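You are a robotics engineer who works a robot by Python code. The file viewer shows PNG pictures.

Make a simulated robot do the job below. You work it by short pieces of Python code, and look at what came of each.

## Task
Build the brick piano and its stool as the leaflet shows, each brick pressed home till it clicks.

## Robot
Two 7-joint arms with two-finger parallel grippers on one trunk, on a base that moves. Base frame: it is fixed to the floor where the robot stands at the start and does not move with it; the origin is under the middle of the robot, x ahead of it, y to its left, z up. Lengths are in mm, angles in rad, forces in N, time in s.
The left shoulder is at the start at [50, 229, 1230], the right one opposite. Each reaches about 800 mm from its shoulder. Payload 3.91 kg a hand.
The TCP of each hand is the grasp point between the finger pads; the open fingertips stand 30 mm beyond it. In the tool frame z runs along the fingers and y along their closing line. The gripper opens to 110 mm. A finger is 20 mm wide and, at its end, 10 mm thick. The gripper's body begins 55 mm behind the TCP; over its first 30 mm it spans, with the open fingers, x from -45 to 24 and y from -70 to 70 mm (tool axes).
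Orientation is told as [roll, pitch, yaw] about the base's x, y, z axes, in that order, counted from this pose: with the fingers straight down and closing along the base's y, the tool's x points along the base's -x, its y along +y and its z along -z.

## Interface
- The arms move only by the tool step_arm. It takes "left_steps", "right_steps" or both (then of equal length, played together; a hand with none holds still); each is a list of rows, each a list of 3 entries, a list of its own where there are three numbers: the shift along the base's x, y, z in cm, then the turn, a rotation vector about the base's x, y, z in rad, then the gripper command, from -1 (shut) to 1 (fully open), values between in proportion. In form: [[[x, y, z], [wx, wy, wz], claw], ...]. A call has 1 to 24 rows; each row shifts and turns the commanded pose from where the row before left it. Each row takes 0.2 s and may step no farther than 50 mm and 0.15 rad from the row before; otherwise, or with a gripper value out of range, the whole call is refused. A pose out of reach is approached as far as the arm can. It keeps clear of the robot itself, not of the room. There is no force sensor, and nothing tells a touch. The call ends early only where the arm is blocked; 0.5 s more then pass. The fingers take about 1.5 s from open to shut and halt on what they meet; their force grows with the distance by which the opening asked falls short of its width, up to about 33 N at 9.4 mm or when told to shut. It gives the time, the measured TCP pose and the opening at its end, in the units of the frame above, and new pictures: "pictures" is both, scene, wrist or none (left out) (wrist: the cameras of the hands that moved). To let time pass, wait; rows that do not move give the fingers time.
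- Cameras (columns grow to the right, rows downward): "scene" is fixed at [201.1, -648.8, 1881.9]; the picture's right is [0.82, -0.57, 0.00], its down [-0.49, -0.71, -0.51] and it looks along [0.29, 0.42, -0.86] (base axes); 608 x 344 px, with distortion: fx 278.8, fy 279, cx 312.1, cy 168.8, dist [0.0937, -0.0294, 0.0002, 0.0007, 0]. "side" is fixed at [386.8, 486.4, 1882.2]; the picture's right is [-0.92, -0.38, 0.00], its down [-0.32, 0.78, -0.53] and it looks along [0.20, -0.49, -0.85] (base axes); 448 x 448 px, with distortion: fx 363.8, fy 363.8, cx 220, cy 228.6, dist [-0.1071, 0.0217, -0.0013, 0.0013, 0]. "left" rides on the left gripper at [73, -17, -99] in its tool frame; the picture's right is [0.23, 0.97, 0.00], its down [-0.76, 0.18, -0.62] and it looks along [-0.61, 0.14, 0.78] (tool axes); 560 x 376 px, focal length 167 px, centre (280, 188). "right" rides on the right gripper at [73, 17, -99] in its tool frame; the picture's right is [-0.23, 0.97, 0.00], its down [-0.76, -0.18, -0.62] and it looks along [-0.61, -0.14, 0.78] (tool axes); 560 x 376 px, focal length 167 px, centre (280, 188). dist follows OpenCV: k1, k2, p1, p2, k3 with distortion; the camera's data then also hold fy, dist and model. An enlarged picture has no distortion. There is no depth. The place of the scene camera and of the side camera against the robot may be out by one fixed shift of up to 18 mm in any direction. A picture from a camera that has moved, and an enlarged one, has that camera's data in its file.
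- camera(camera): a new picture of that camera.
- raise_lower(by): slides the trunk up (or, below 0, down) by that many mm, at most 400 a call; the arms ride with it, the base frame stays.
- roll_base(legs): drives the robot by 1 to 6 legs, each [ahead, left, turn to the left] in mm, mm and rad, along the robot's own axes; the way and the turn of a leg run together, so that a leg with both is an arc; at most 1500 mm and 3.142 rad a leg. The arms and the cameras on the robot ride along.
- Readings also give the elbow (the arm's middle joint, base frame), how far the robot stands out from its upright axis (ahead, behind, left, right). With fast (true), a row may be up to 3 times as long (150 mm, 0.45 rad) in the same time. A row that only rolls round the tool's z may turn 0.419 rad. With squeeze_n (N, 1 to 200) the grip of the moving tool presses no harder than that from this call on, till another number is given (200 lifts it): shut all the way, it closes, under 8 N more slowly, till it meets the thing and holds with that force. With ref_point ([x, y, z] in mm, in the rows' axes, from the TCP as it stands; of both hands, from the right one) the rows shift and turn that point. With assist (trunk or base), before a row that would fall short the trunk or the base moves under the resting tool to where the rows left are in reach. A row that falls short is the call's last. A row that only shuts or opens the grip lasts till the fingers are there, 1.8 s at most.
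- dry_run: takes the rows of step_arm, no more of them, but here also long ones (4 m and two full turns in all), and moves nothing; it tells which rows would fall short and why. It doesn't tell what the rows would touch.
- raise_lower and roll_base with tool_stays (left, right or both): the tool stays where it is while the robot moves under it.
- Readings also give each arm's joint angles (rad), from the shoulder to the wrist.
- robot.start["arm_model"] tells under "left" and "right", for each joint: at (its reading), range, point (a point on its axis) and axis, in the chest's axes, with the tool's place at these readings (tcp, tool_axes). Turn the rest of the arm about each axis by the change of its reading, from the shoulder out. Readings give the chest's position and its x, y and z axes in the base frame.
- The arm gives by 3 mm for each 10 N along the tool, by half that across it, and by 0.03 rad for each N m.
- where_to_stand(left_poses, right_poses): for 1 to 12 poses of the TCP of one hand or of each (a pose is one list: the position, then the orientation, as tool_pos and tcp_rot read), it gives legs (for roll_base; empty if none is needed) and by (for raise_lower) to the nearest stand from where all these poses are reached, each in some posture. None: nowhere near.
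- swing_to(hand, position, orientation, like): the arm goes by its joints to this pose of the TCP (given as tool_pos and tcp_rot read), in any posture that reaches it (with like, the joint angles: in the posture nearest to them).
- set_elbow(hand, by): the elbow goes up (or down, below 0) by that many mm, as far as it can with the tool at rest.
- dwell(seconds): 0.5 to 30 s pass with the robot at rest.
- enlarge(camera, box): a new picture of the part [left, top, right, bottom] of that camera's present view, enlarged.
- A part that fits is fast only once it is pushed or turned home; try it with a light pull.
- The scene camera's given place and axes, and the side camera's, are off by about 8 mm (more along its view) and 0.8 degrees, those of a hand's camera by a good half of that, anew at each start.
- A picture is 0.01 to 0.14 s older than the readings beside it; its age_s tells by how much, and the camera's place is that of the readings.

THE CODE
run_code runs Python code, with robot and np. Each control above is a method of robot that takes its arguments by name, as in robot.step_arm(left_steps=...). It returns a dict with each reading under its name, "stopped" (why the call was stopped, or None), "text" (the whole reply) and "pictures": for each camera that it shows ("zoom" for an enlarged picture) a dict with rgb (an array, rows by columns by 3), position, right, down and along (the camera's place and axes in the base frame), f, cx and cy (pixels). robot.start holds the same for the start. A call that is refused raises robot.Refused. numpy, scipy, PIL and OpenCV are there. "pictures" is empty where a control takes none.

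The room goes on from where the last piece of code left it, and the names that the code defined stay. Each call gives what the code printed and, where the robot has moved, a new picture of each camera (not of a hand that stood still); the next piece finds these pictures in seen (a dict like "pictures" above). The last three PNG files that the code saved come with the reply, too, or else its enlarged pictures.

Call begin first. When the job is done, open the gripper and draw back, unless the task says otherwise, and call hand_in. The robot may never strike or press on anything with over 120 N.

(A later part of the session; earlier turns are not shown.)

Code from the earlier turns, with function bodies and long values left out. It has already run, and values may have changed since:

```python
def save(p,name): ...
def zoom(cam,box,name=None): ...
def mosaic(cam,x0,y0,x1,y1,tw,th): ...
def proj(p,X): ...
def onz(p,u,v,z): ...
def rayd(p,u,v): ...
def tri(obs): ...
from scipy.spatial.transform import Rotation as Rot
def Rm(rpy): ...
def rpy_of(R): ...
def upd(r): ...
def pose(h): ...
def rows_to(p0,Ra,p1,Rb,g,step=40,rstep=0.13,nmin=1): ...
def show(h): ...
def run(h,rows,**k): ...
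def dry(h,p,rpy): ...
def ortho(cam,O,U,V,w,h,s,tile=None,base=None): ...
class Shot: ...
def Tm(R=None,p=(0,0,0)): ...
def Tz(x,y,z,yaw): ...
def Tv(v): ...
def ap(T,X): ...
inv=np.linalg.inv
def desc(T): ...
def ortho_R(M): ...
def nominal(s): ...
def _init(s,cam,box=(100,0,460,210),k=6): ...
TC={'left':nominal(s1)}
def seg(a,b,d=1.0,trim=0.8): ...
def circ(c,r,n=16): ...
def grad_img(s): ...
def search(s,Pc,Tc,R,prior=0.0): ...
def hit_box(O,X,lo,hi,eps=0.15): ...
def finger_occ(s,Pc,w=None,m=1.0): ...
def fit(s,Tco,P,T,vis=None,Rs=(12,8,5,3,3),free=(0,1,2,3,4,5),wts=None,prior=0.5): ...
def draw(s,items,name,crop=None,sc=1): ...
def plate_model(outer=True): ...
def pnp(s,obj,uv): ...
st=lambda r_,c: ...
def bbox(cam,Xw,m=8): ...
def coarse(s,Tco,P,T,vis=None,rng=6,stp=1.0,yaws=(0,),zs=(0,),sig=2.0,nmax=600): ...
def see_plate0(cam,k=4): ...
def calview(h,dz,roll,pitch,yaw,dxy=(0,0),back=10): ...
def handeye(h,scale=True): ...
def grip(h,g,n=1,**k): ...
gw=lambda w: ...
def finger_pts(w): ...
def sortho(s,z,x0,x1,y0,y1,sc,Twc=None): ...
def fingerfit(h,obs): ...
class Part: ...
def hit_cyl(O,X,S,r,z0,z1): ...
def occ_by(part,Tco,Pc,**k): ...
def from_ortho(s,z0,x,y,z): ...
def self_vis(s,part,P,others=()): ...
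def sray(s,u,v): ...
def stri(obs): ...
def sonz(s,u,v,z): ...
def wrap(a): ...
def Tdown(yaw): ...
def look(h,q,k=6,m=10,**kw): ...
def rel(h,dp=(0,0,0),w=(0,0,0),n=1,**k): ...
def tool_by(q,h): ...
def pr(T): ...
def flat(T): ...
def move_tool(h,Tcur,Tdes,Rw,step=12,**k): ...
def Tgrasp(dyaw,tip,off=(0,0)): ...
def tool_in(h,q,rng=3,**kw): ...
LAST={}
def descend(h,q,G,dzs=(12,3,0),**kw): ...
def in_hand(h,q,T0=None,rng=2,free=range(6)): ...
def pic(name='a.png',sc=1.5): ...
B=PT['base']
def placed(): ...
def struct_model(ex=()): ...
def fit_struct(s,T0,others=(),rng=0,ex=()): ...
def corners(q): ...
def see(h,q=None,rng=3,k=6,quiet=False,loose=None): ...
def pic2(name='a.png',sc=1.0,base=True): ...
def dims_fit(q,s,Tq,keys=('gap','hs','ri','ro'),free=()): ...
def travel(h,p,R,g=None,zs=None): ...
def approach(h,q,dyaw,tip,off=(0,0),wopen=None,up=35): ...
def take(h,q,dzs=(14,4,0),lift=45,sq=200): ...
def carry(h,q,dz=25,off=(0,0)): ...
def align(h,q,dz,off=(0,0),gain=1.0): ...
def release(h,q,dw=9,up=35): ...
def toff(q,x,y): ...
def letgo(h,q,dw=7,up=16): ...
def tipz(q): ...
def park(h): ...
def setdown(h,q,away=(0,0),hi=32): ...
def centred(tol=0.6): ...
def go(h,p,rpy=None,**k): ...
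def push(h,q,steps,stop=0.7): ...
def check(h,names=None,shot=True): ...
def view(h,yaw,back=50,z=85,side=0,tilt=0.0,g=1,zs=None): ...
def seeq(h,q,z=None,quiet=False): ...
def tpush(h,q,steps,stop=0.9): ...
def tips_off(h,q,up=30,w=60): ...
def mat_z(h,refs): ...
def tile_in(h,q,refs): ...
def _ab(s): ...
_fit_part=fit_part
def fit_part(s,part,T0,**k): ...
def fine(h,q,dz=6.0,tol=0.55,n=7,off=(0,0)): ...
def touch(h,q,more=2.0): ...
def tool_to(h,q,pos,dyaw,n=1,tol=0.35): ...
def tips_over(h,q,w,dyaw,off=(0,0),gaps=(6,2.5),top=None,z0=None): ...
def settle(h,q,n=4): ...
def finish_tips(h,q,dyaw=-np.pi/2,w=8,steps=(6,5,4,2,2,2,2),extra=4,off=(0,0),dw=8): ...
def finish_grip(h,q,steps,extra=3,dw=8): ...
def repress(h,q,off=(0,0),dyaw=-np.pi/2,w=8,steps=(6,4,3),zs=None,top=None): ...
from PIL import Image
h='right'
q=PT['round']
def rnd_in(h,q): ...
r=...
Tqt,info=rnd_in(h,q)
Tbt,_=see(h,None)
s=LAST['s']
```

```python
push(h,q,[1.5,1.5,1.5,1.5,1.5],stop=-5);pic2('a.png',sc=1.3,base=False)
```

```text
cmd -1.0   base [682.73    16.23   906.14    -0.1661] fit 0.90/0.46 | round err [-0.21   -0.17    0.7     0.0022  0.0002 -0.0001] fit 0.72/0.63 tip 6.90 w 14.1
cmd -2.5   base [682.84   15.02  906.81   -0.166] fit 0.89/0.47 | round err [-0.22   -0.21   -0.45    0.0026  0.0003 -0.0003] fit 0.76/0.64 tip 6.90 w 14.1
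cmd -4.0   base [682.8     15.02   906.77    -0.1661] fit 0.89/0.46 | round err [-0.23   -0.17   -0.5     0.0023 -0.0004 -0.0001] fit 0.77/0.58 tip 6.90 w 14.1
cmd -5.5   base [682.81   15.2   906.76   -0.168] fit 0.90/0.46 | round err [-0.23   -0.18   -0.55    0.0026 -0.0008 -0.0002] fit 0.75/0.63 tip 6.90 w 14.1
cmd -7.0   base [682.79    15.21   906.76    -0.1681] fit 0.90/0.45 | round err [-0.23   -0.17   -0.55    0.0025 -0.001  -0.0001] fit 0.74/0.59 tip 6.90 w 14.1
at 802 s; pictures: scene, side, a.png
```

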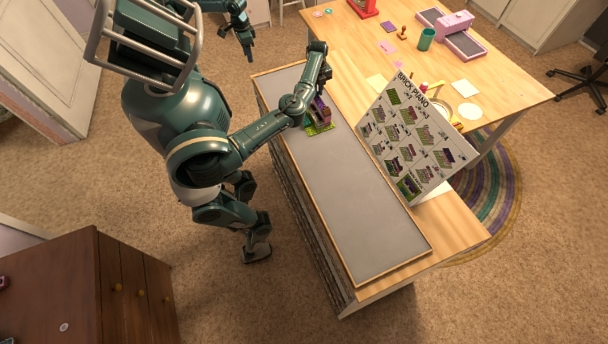

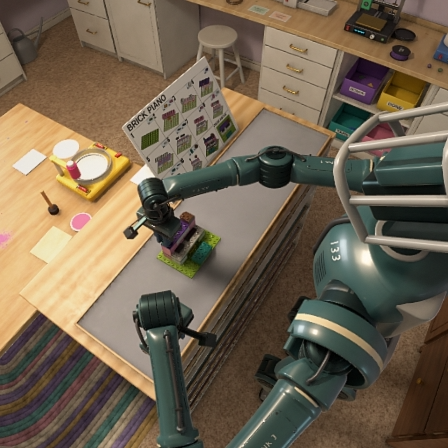

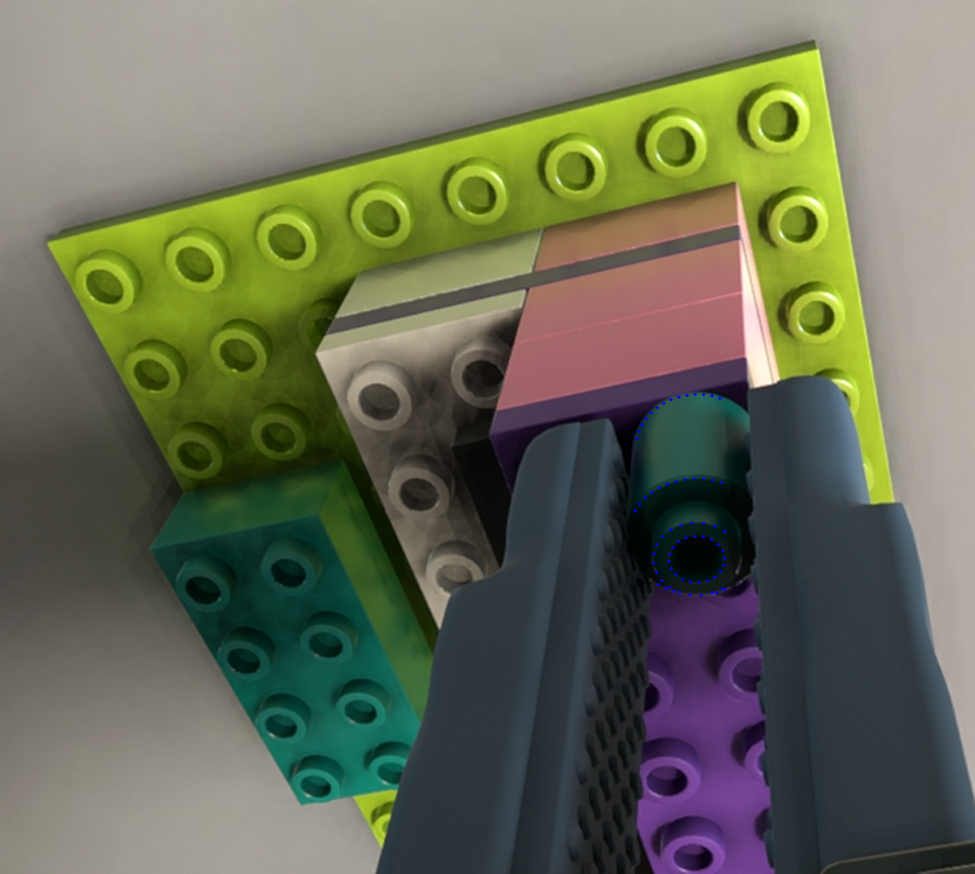

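```python
q.free=(0,1,2)
release(h,q,dw=12,up=38);pic2('a.png',sc=1.3,base=False)
s=LAST['s'];Tb=LAST['Tb']
T1,info=_fit_part(s,q,Tb@q.tgt,rng=0,free=(2,),yaws=(0,),Rs=(8,5,3,2));print('height only',desc(inv(q.tgt)@inv(Tb)@T1),info['inl'],info['mad'])
```

```text
right t 804.4 [ 729.8   64.7 1059.4] [ 0.006  0.006 -1.743] w 27.4 stopped None
  base [682.49    16.29   907.6     -0.1676] fit 0.92/0.37 | round err [-0.18   -0.77   -1.47    0.0025 -0.001  -0.0001] fit 0.77/0.36
height only [-0.   -0.    0.18 -0.    0.    0.  ] 0.7946428571428571 0.6552431601752071
at 804 s; pictures: scene, right, side, a.png
```

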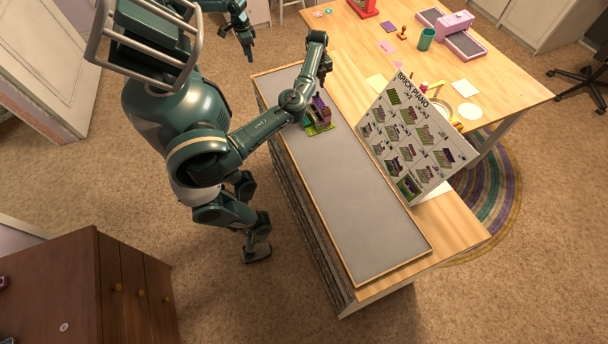

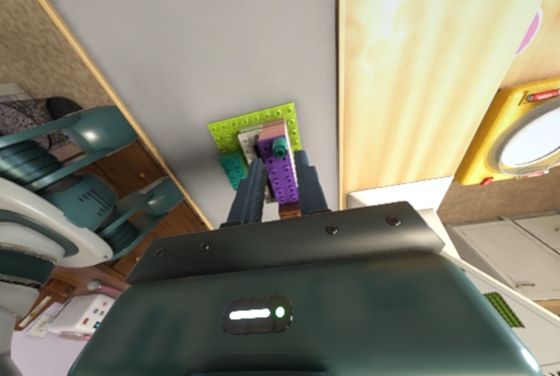

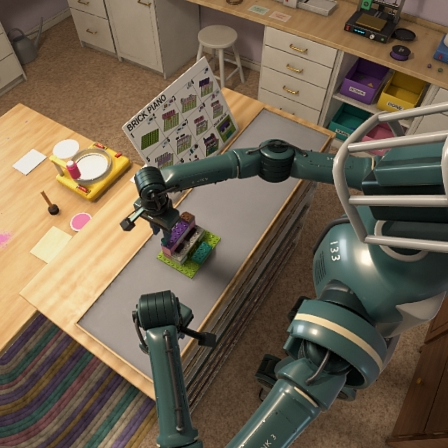

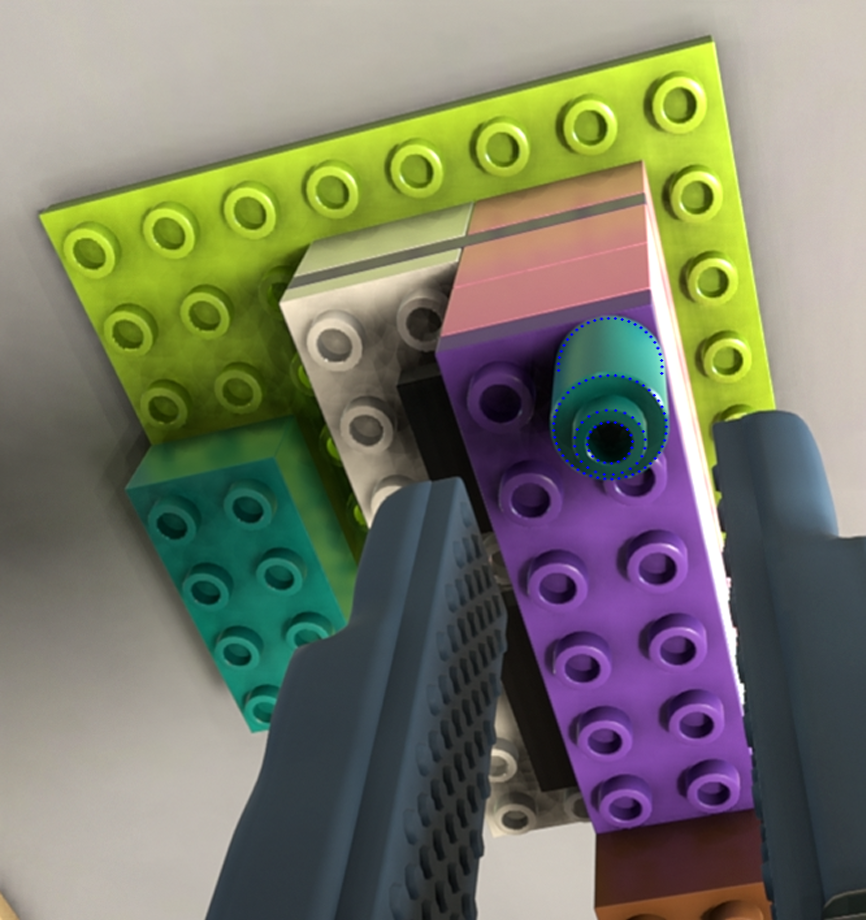

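```python
h='right'
view(h,0,back=115,z=85,tilt=0.6,g=1)
it=check(h)
s=LAST['s'];Image.fromarray(s.img[::-1,::-1]).resize((s.img.shape[1]*2,s.img.shape[0]*2),Image.LANCZOS).save('a.png')
```

```text
right t 809.3 [ 584.9   32.1 1023. ] [ 0.007 -0.605 -0.171] w 109.8 stopped None
  base [683.23   15.12  907.4    -0.169] fit 0.88/0.46
   orange  heights BL BR FL FR [2.56 3.06 0.04 0.54] fit 0.83/0.72 n 120
   teal    heights BL BR FL FR [0.41 0.38 0.11 0.09] fit 0.97/0.28 n 591
   tile3   heights BL BR FL FR [-0.23  0.07 -0.23  0.06] fit 0.94/0.13 n 170
   tile2   heights BL BR FL FR [-0.09 -0.14 -0.04 -0.09] fit 0.77/0.42 n 137
   p2A     heights BL BR FL FR [-2.9  -3.02 -0.45 -0.58] fit 0.73/0.26 n 85
   p2B     heights BL BR FL FR [-1.89 -1.91 -0.3  -0.32] fit 1.00/0.09 n 62
   slope   heights BL BR FL FR [-0.18 -0.33  0.03 -0.11] fit 0.72/0.68 n 292
   round   heights BL BR FL FR [ 1.1   0.9   0.15 -0.05] fit 0.78/0.56 n 73
   wbrick  heights BL BR FL FR [-0.86 -0.98 -0.08 -0.2 ] fit 1.00/0.07 n 125
   wplA    heights BL BR FL FR [-0.24 -0.06 -0.16  0.02] fit 0.95/0.34 n 352
   wplB    heights BL BR FL FR [-0.05 -0.05 -0.16 -0.17] fit 0.92/0.38 n 444
   pur8    heights BL BR FL FR [ 0.09  0.21 -0.13 -0.02] fit 0.70/0.45 n 648
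at 810 s; pictures: scene, right, side, a.png
```

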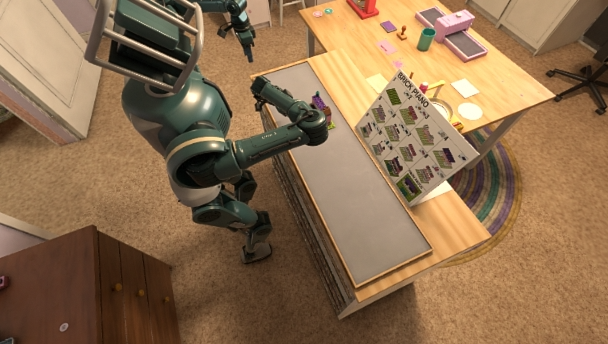

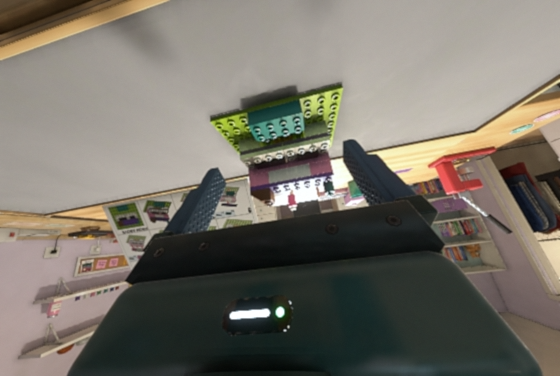

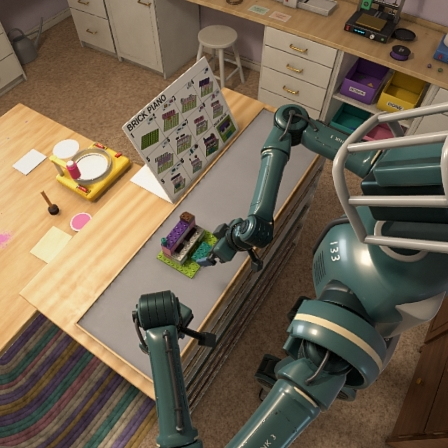

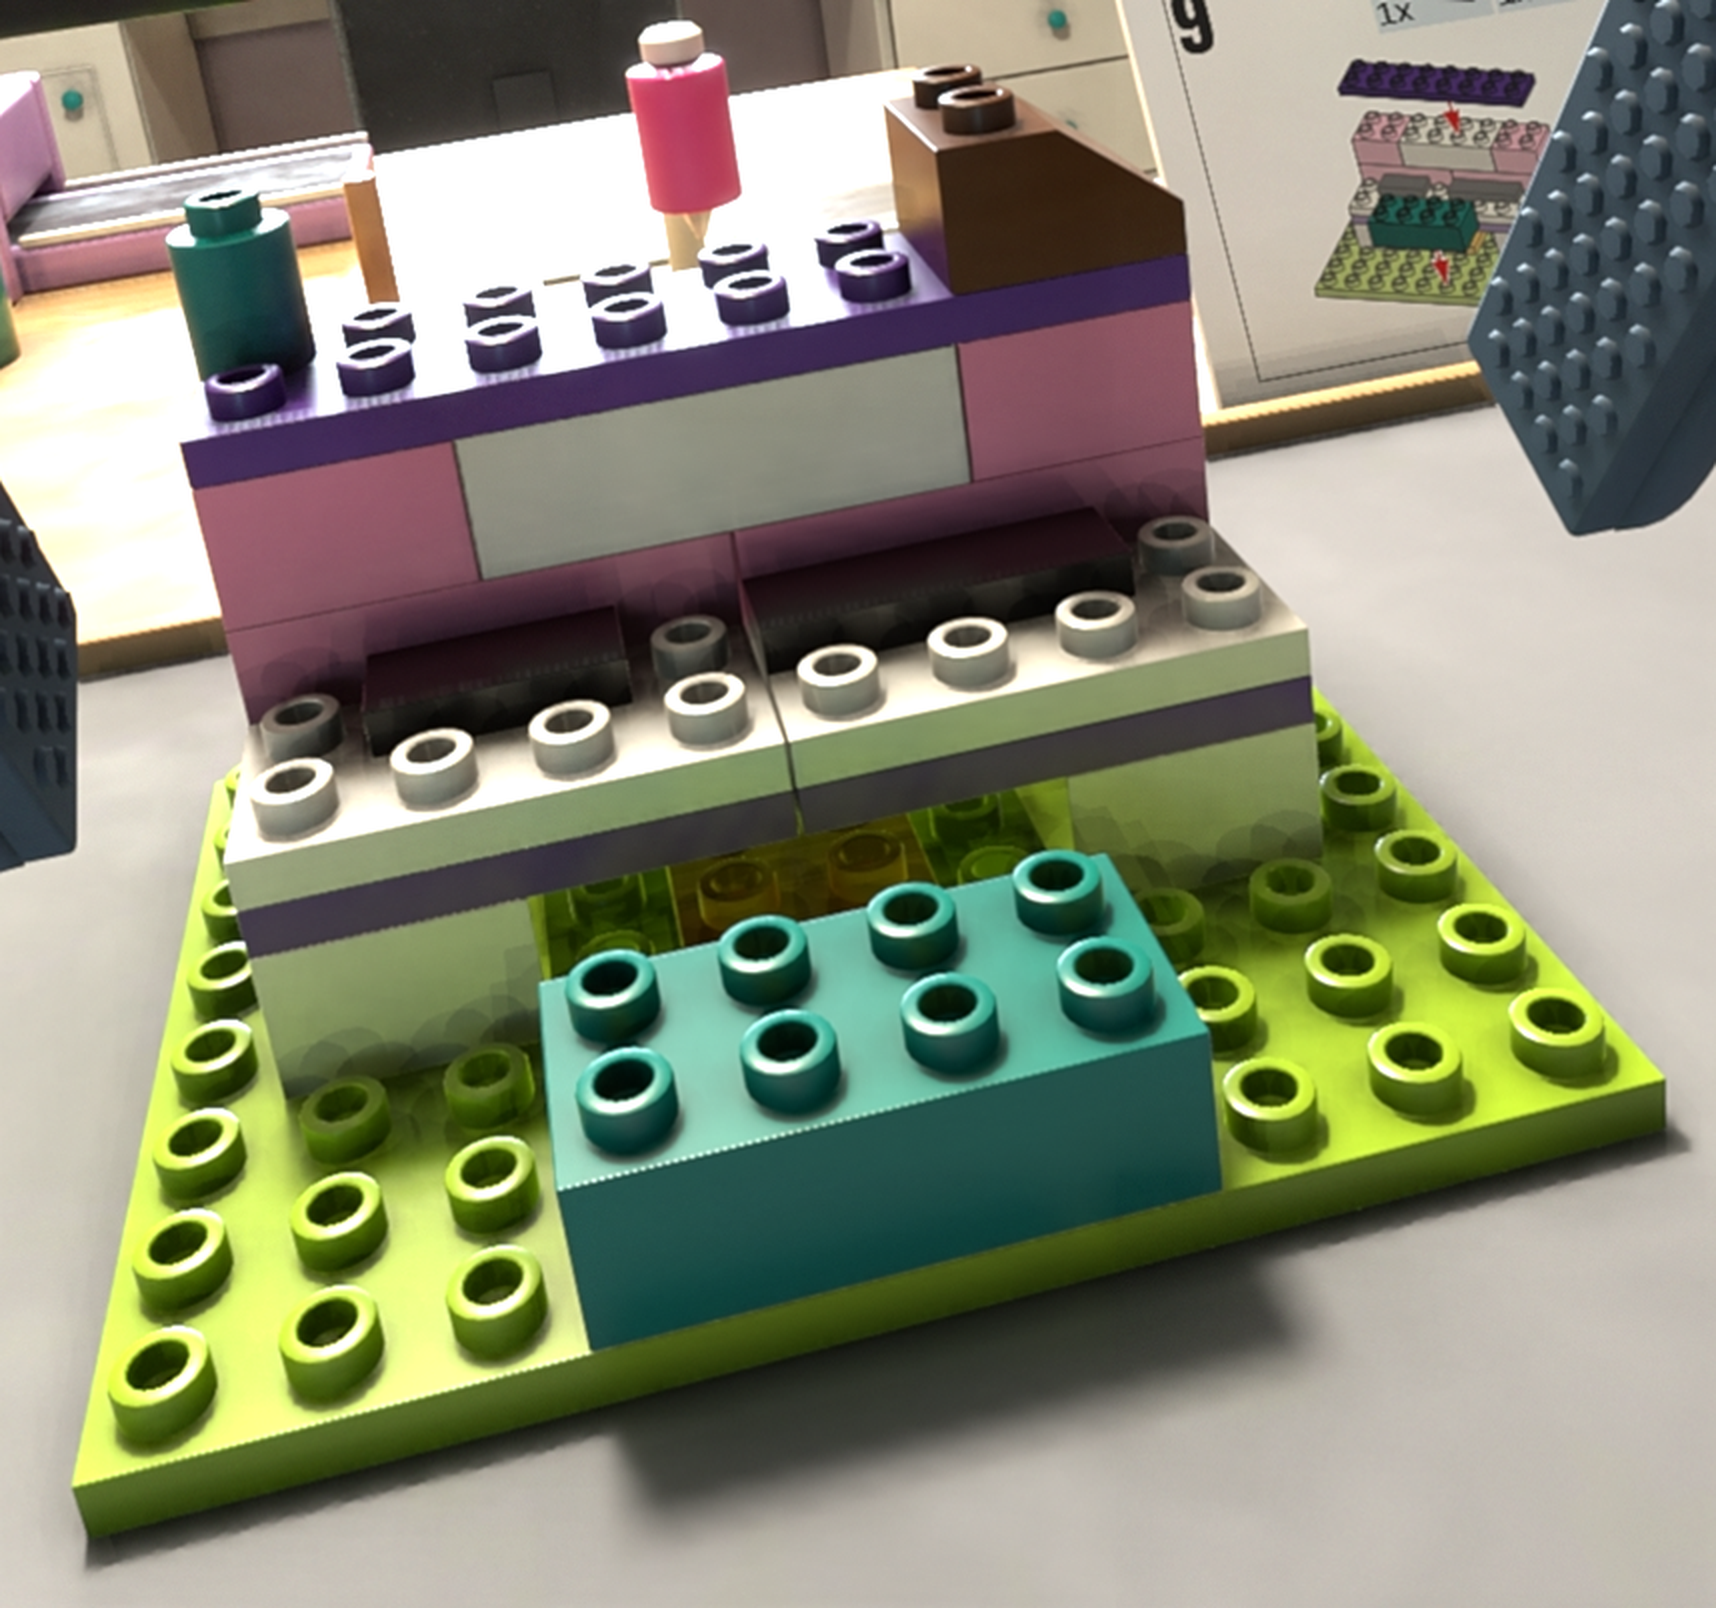

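```python
p,R=pose('right');go('right',[p[0]-20,p[1],1100],quiet=True)
park('right')
h='left';yaw=-2.45;tilt=0.45
R=B.T[:3,:3]@Rot.from_euler('z',yaw).as_matrix()@Rm([0,-tilt,0]);d=B.T[:3,:3]@np.array([np.cos(yaw),np.sin(yaw),0])
P_=ap(B.T,[16,0,0])-d*105+[0,0,100+30];print(P_,rpy_of(R))
print(dry(h,[P_[0],P_[1],1100],rpy_of(R)));print(dry(h,P_,rpy_of(R)))
```

```text
right t 814.2 [ 448.9 -330.2 1107.6] [-0.007  0.    -0.166] w 109.8 stopped None
[ 789.99127434   64.83886412 1037.4       ] [-0.    -0.45  -2.619]
every row is in reach
every row is in reach
at 814 s; pictures: scene, right, side
```

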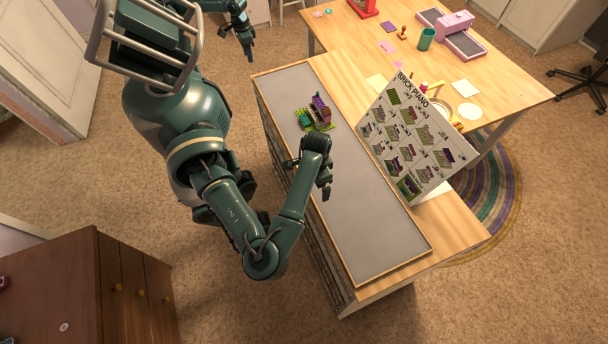

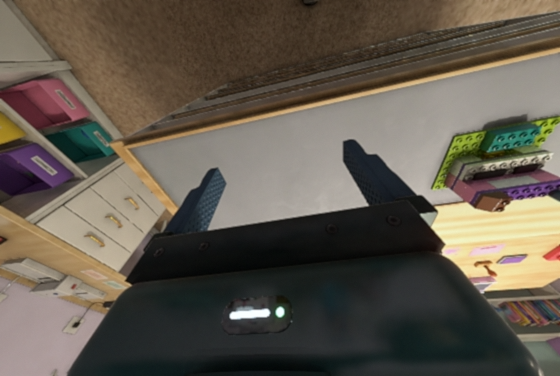

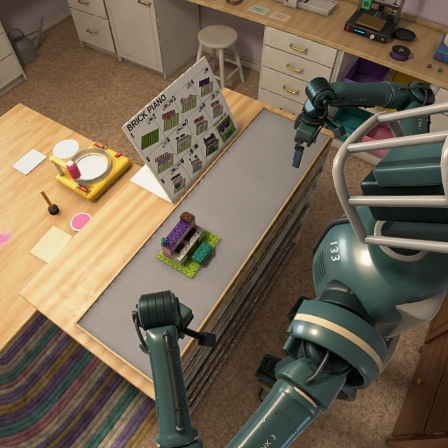

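```python
view(h,yaw,back=105,z=108,tilt=tilt,g=1,zs=1110)
it=check(h)
s=LAST['s'];Image.fromarray(s.img[::-1,::-1]).resize((int(s.img.shape[1]*1.6),int(s.img.shape[0]*1.6)),Image.LANCZOS).save('a.png')
```

```text
left t 820.5 [ 788.6   64.1 1044.2] [ 0.002 -0.451 -2.618] w 110.2 stopped None
  base [682.18    15.36   907.06    -0.1666] fit 0.90/0.50
   teal    heights BL BR FL FR [0.35 0.31 0.27 0.23] fit 0.98/0.36 n 169
code10:96: RuntimeWarning: Mean of empty slice.
  return Tco,dict(idx=idx,q=q,n=n,res=res,w=w,inl=(abs(res)<1.2).mean(),mad=np.median(abs(res)),N=len(idx))
   pinkA   heights BL BR FL FR [-849.39 -851.94 -851.75 -854.3 ] fit nan/nan n 0
   pinkD   heights BL BR FL FR [417.4  417.   417.09 416.69] fit nan/nan n 0
   p2A     heights BL BR FL FR [-3550.21 -3560.71 -3528.33 -3538.83] fit nan/nan n 0
   slope   heights BL BR FL FR [ 0.12  0.16 -0.12 -0.07] fit 0.89/0.40 n 247
   round   heights BL BR FL FR [-0.15 -0.32 -0.46 -0.64] fit 1.00/0.21 n 79
   wplB    heights BL BR FL FR [ 0.14 -0.35 -0.26 -0.75] fit 0.98/0.35 n 100
   pur8    heights BL BR FL FR [ 0.05  0.06 -0.29 -0.28] fit 0.95/0.36 n 623
at 821 s; pictures: scene, left, side, a.png
```

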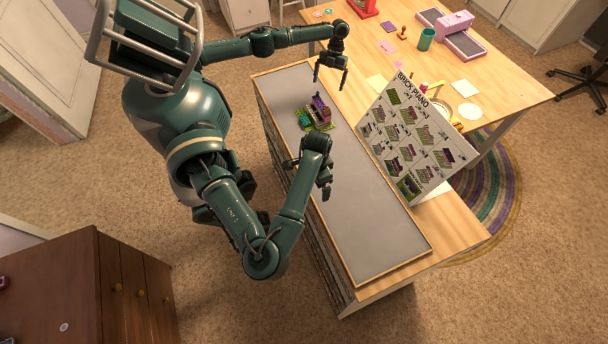

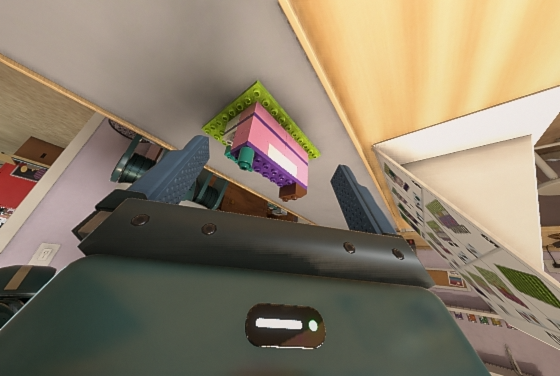

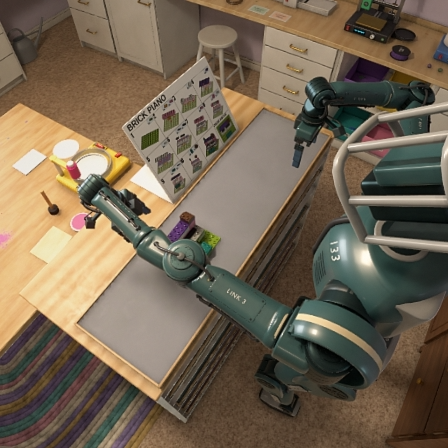

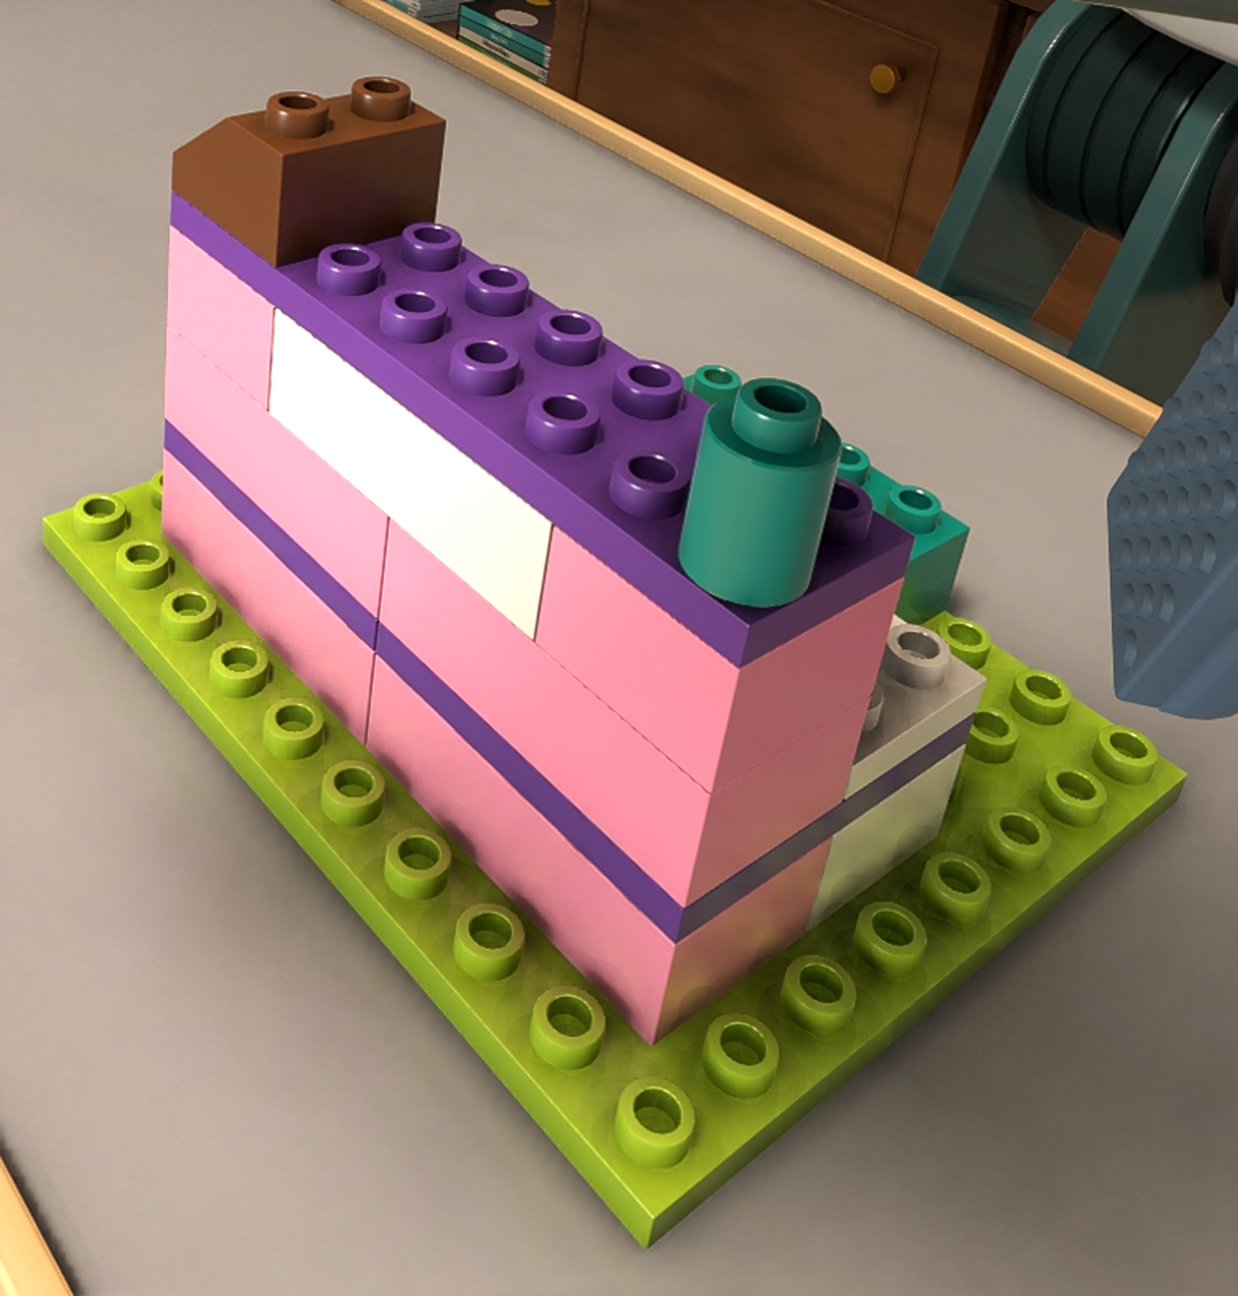

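```python
p,R=pose('left');go('left',[p[0],p[1],1115],quiet=True)
park('left');grip('left',1);grip('right',1)
robot.dwell(seconds=1.0)
r=robot.enlarge(camera='side',box=[145,200,235,290]);Image.fromarray(r['pictures']['zoom']['rgb']).save('a.png')
r=robot.enlarge(camera='scene',box=[270,80,370,145]);Image.fromarray(r['pictures']['zoom']['rgb']).save('b.png')
print(pose('left')[0],pose('right')[0])
```

```text
time: 821.8
left_tool_pos: [788.4, 63.7, 1091.3]
left_tcp_rot: [0.002, -0.451, -2.618]
left_gripper_width: 110.2
left_joint angles: [1.597, 0.005, -1.332, 0.208, 1.716, -1.913, -2.161]
left_elbow: [576.0, 200.8, 1243.0]
left hand out of reach, approached as far as the arm can: row 2 (row 2: the arm is stretched; short by 24.0 mm and 0.0 rad)
right_tool_pos: [450.2, -330.8, 1108.2]
right_tcp_rot: [-0.006, 0.002, -0.17]
right_gripper_width: 109.8
right_joint angles: [1.688, 1.415, -1.449, 2.218, -1.415, 1.754, -2.334]
right_elbow: [200.8, -487.6, 1243.4]
left joints allow a turn about the tool's z of: [0.873, -5.236]
trunk travel left (down, up): [-451.0, 52.0]
robot x, y, heading: [183.3, 58.6, -0.179]
stands out: [707.0, 295.0, 295.0, 596.0]
chest position: [182.4, 55.6, 1232.0]
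chest axes: [[0.9835, -0.1812, 0.0001], [0.1812, 0.9835, 0.0001], [-0.0001, -0.0001, 1.0]]
Traceback (most recent call last):
  File "code123", line 1, in <module>
    p,R=pose('left');go('left',[p[0],p[1],1115],quiet=True)
                     ~~^^^^^^^^^^^^^^^^^^^^^^^^^^^^^^^^^^^^
  File "code41", line 4, in go
    if e>7: print(r['text']);raise RuntimeError('fell short by %.0f'%e)
                             ^^^^^^^^^^^^^^^^^^^^^^^^^^^^^^^^^^^^^^^^^^
RuntimeError: fell short by 24
at 822 s; pictures: scene, left, side
```

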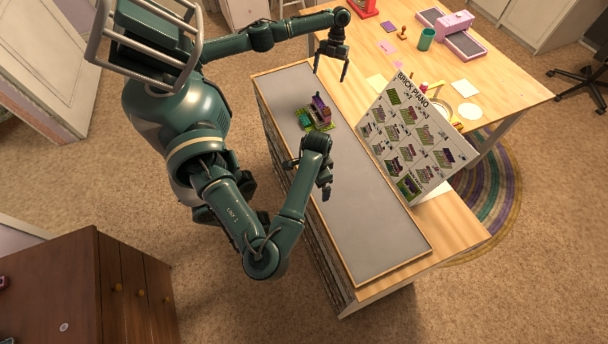

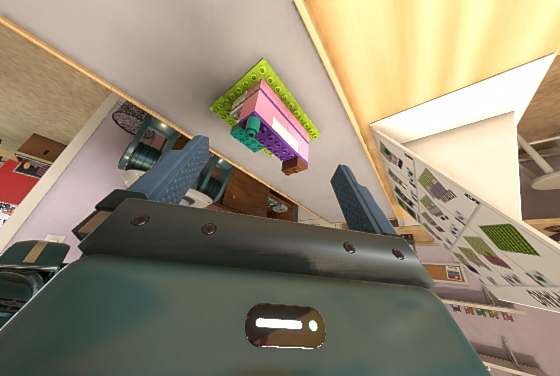

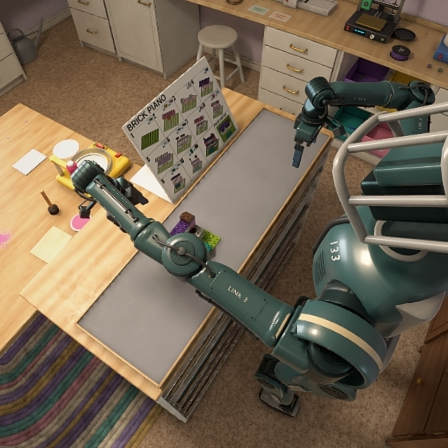

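```python
print(dry('left',[720,170,1095],[0,0,-2.3]))
r=go('left',[720,170,1095],rpy=[0,0,-2.3]);assert not r['stopped']
park('left');grip('left',1);grip('right',1)
robot.dwell(seconds=1.0)
r=robot.enlarge(camera='side',box=[145,200,235,290]);Image.fromarray(r['pictures']['zoom']['rgb']).save('a.png')
r=robot.enlarge(camera='scene',box=[270,80,370,145]);Image.fromarray(r['pictures']['zoom']['rgb']).save('b.png')
print(pose('left')[0],pose('right')[0])
```

```text
every row is in reach
left t 823.5 [ 721.6  172.4 1095. ] [-0.003  0.001 -2.301] w 110.2 stopped None
left t 829.4 [ 560.3  330.2 1110.3] [ 0.004  0.001 -0.171] w 110.2 stopped None
[ 560.3  330.2 1110.3] [ 450.3 -330.7 1108.2]
at 831 s; pictures: scene, left, side, a.png, b.png
```

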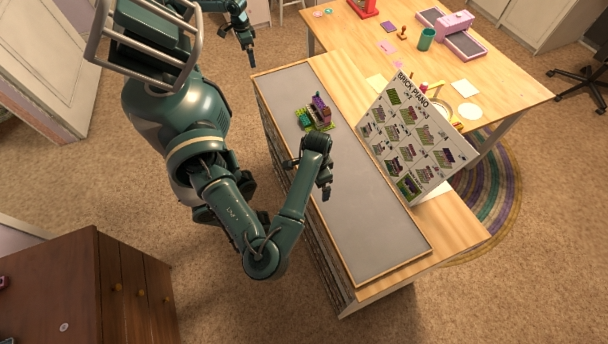

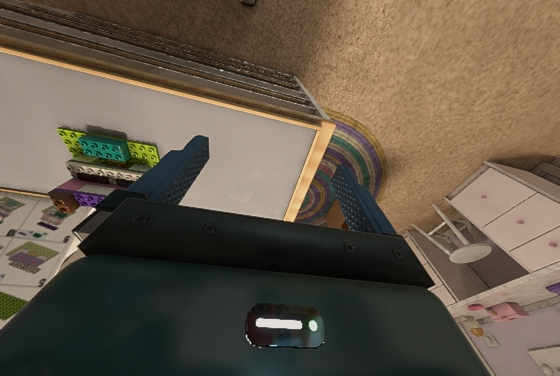

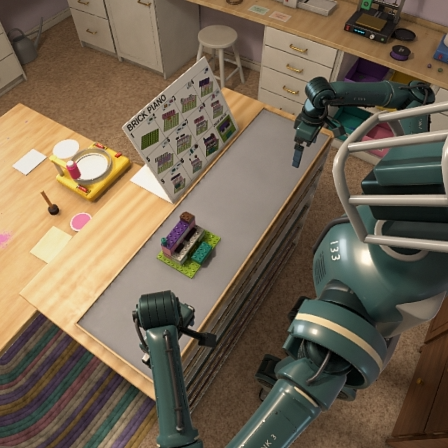

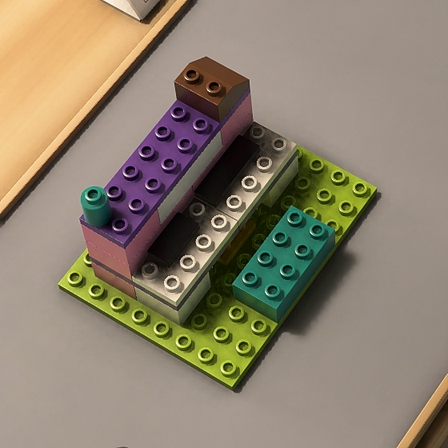

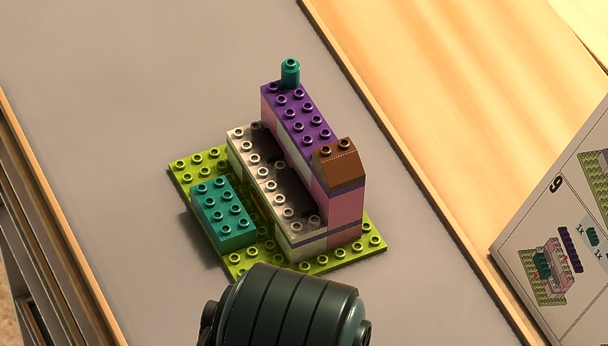

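Request:
hand_in()

```text
Handed in.
```

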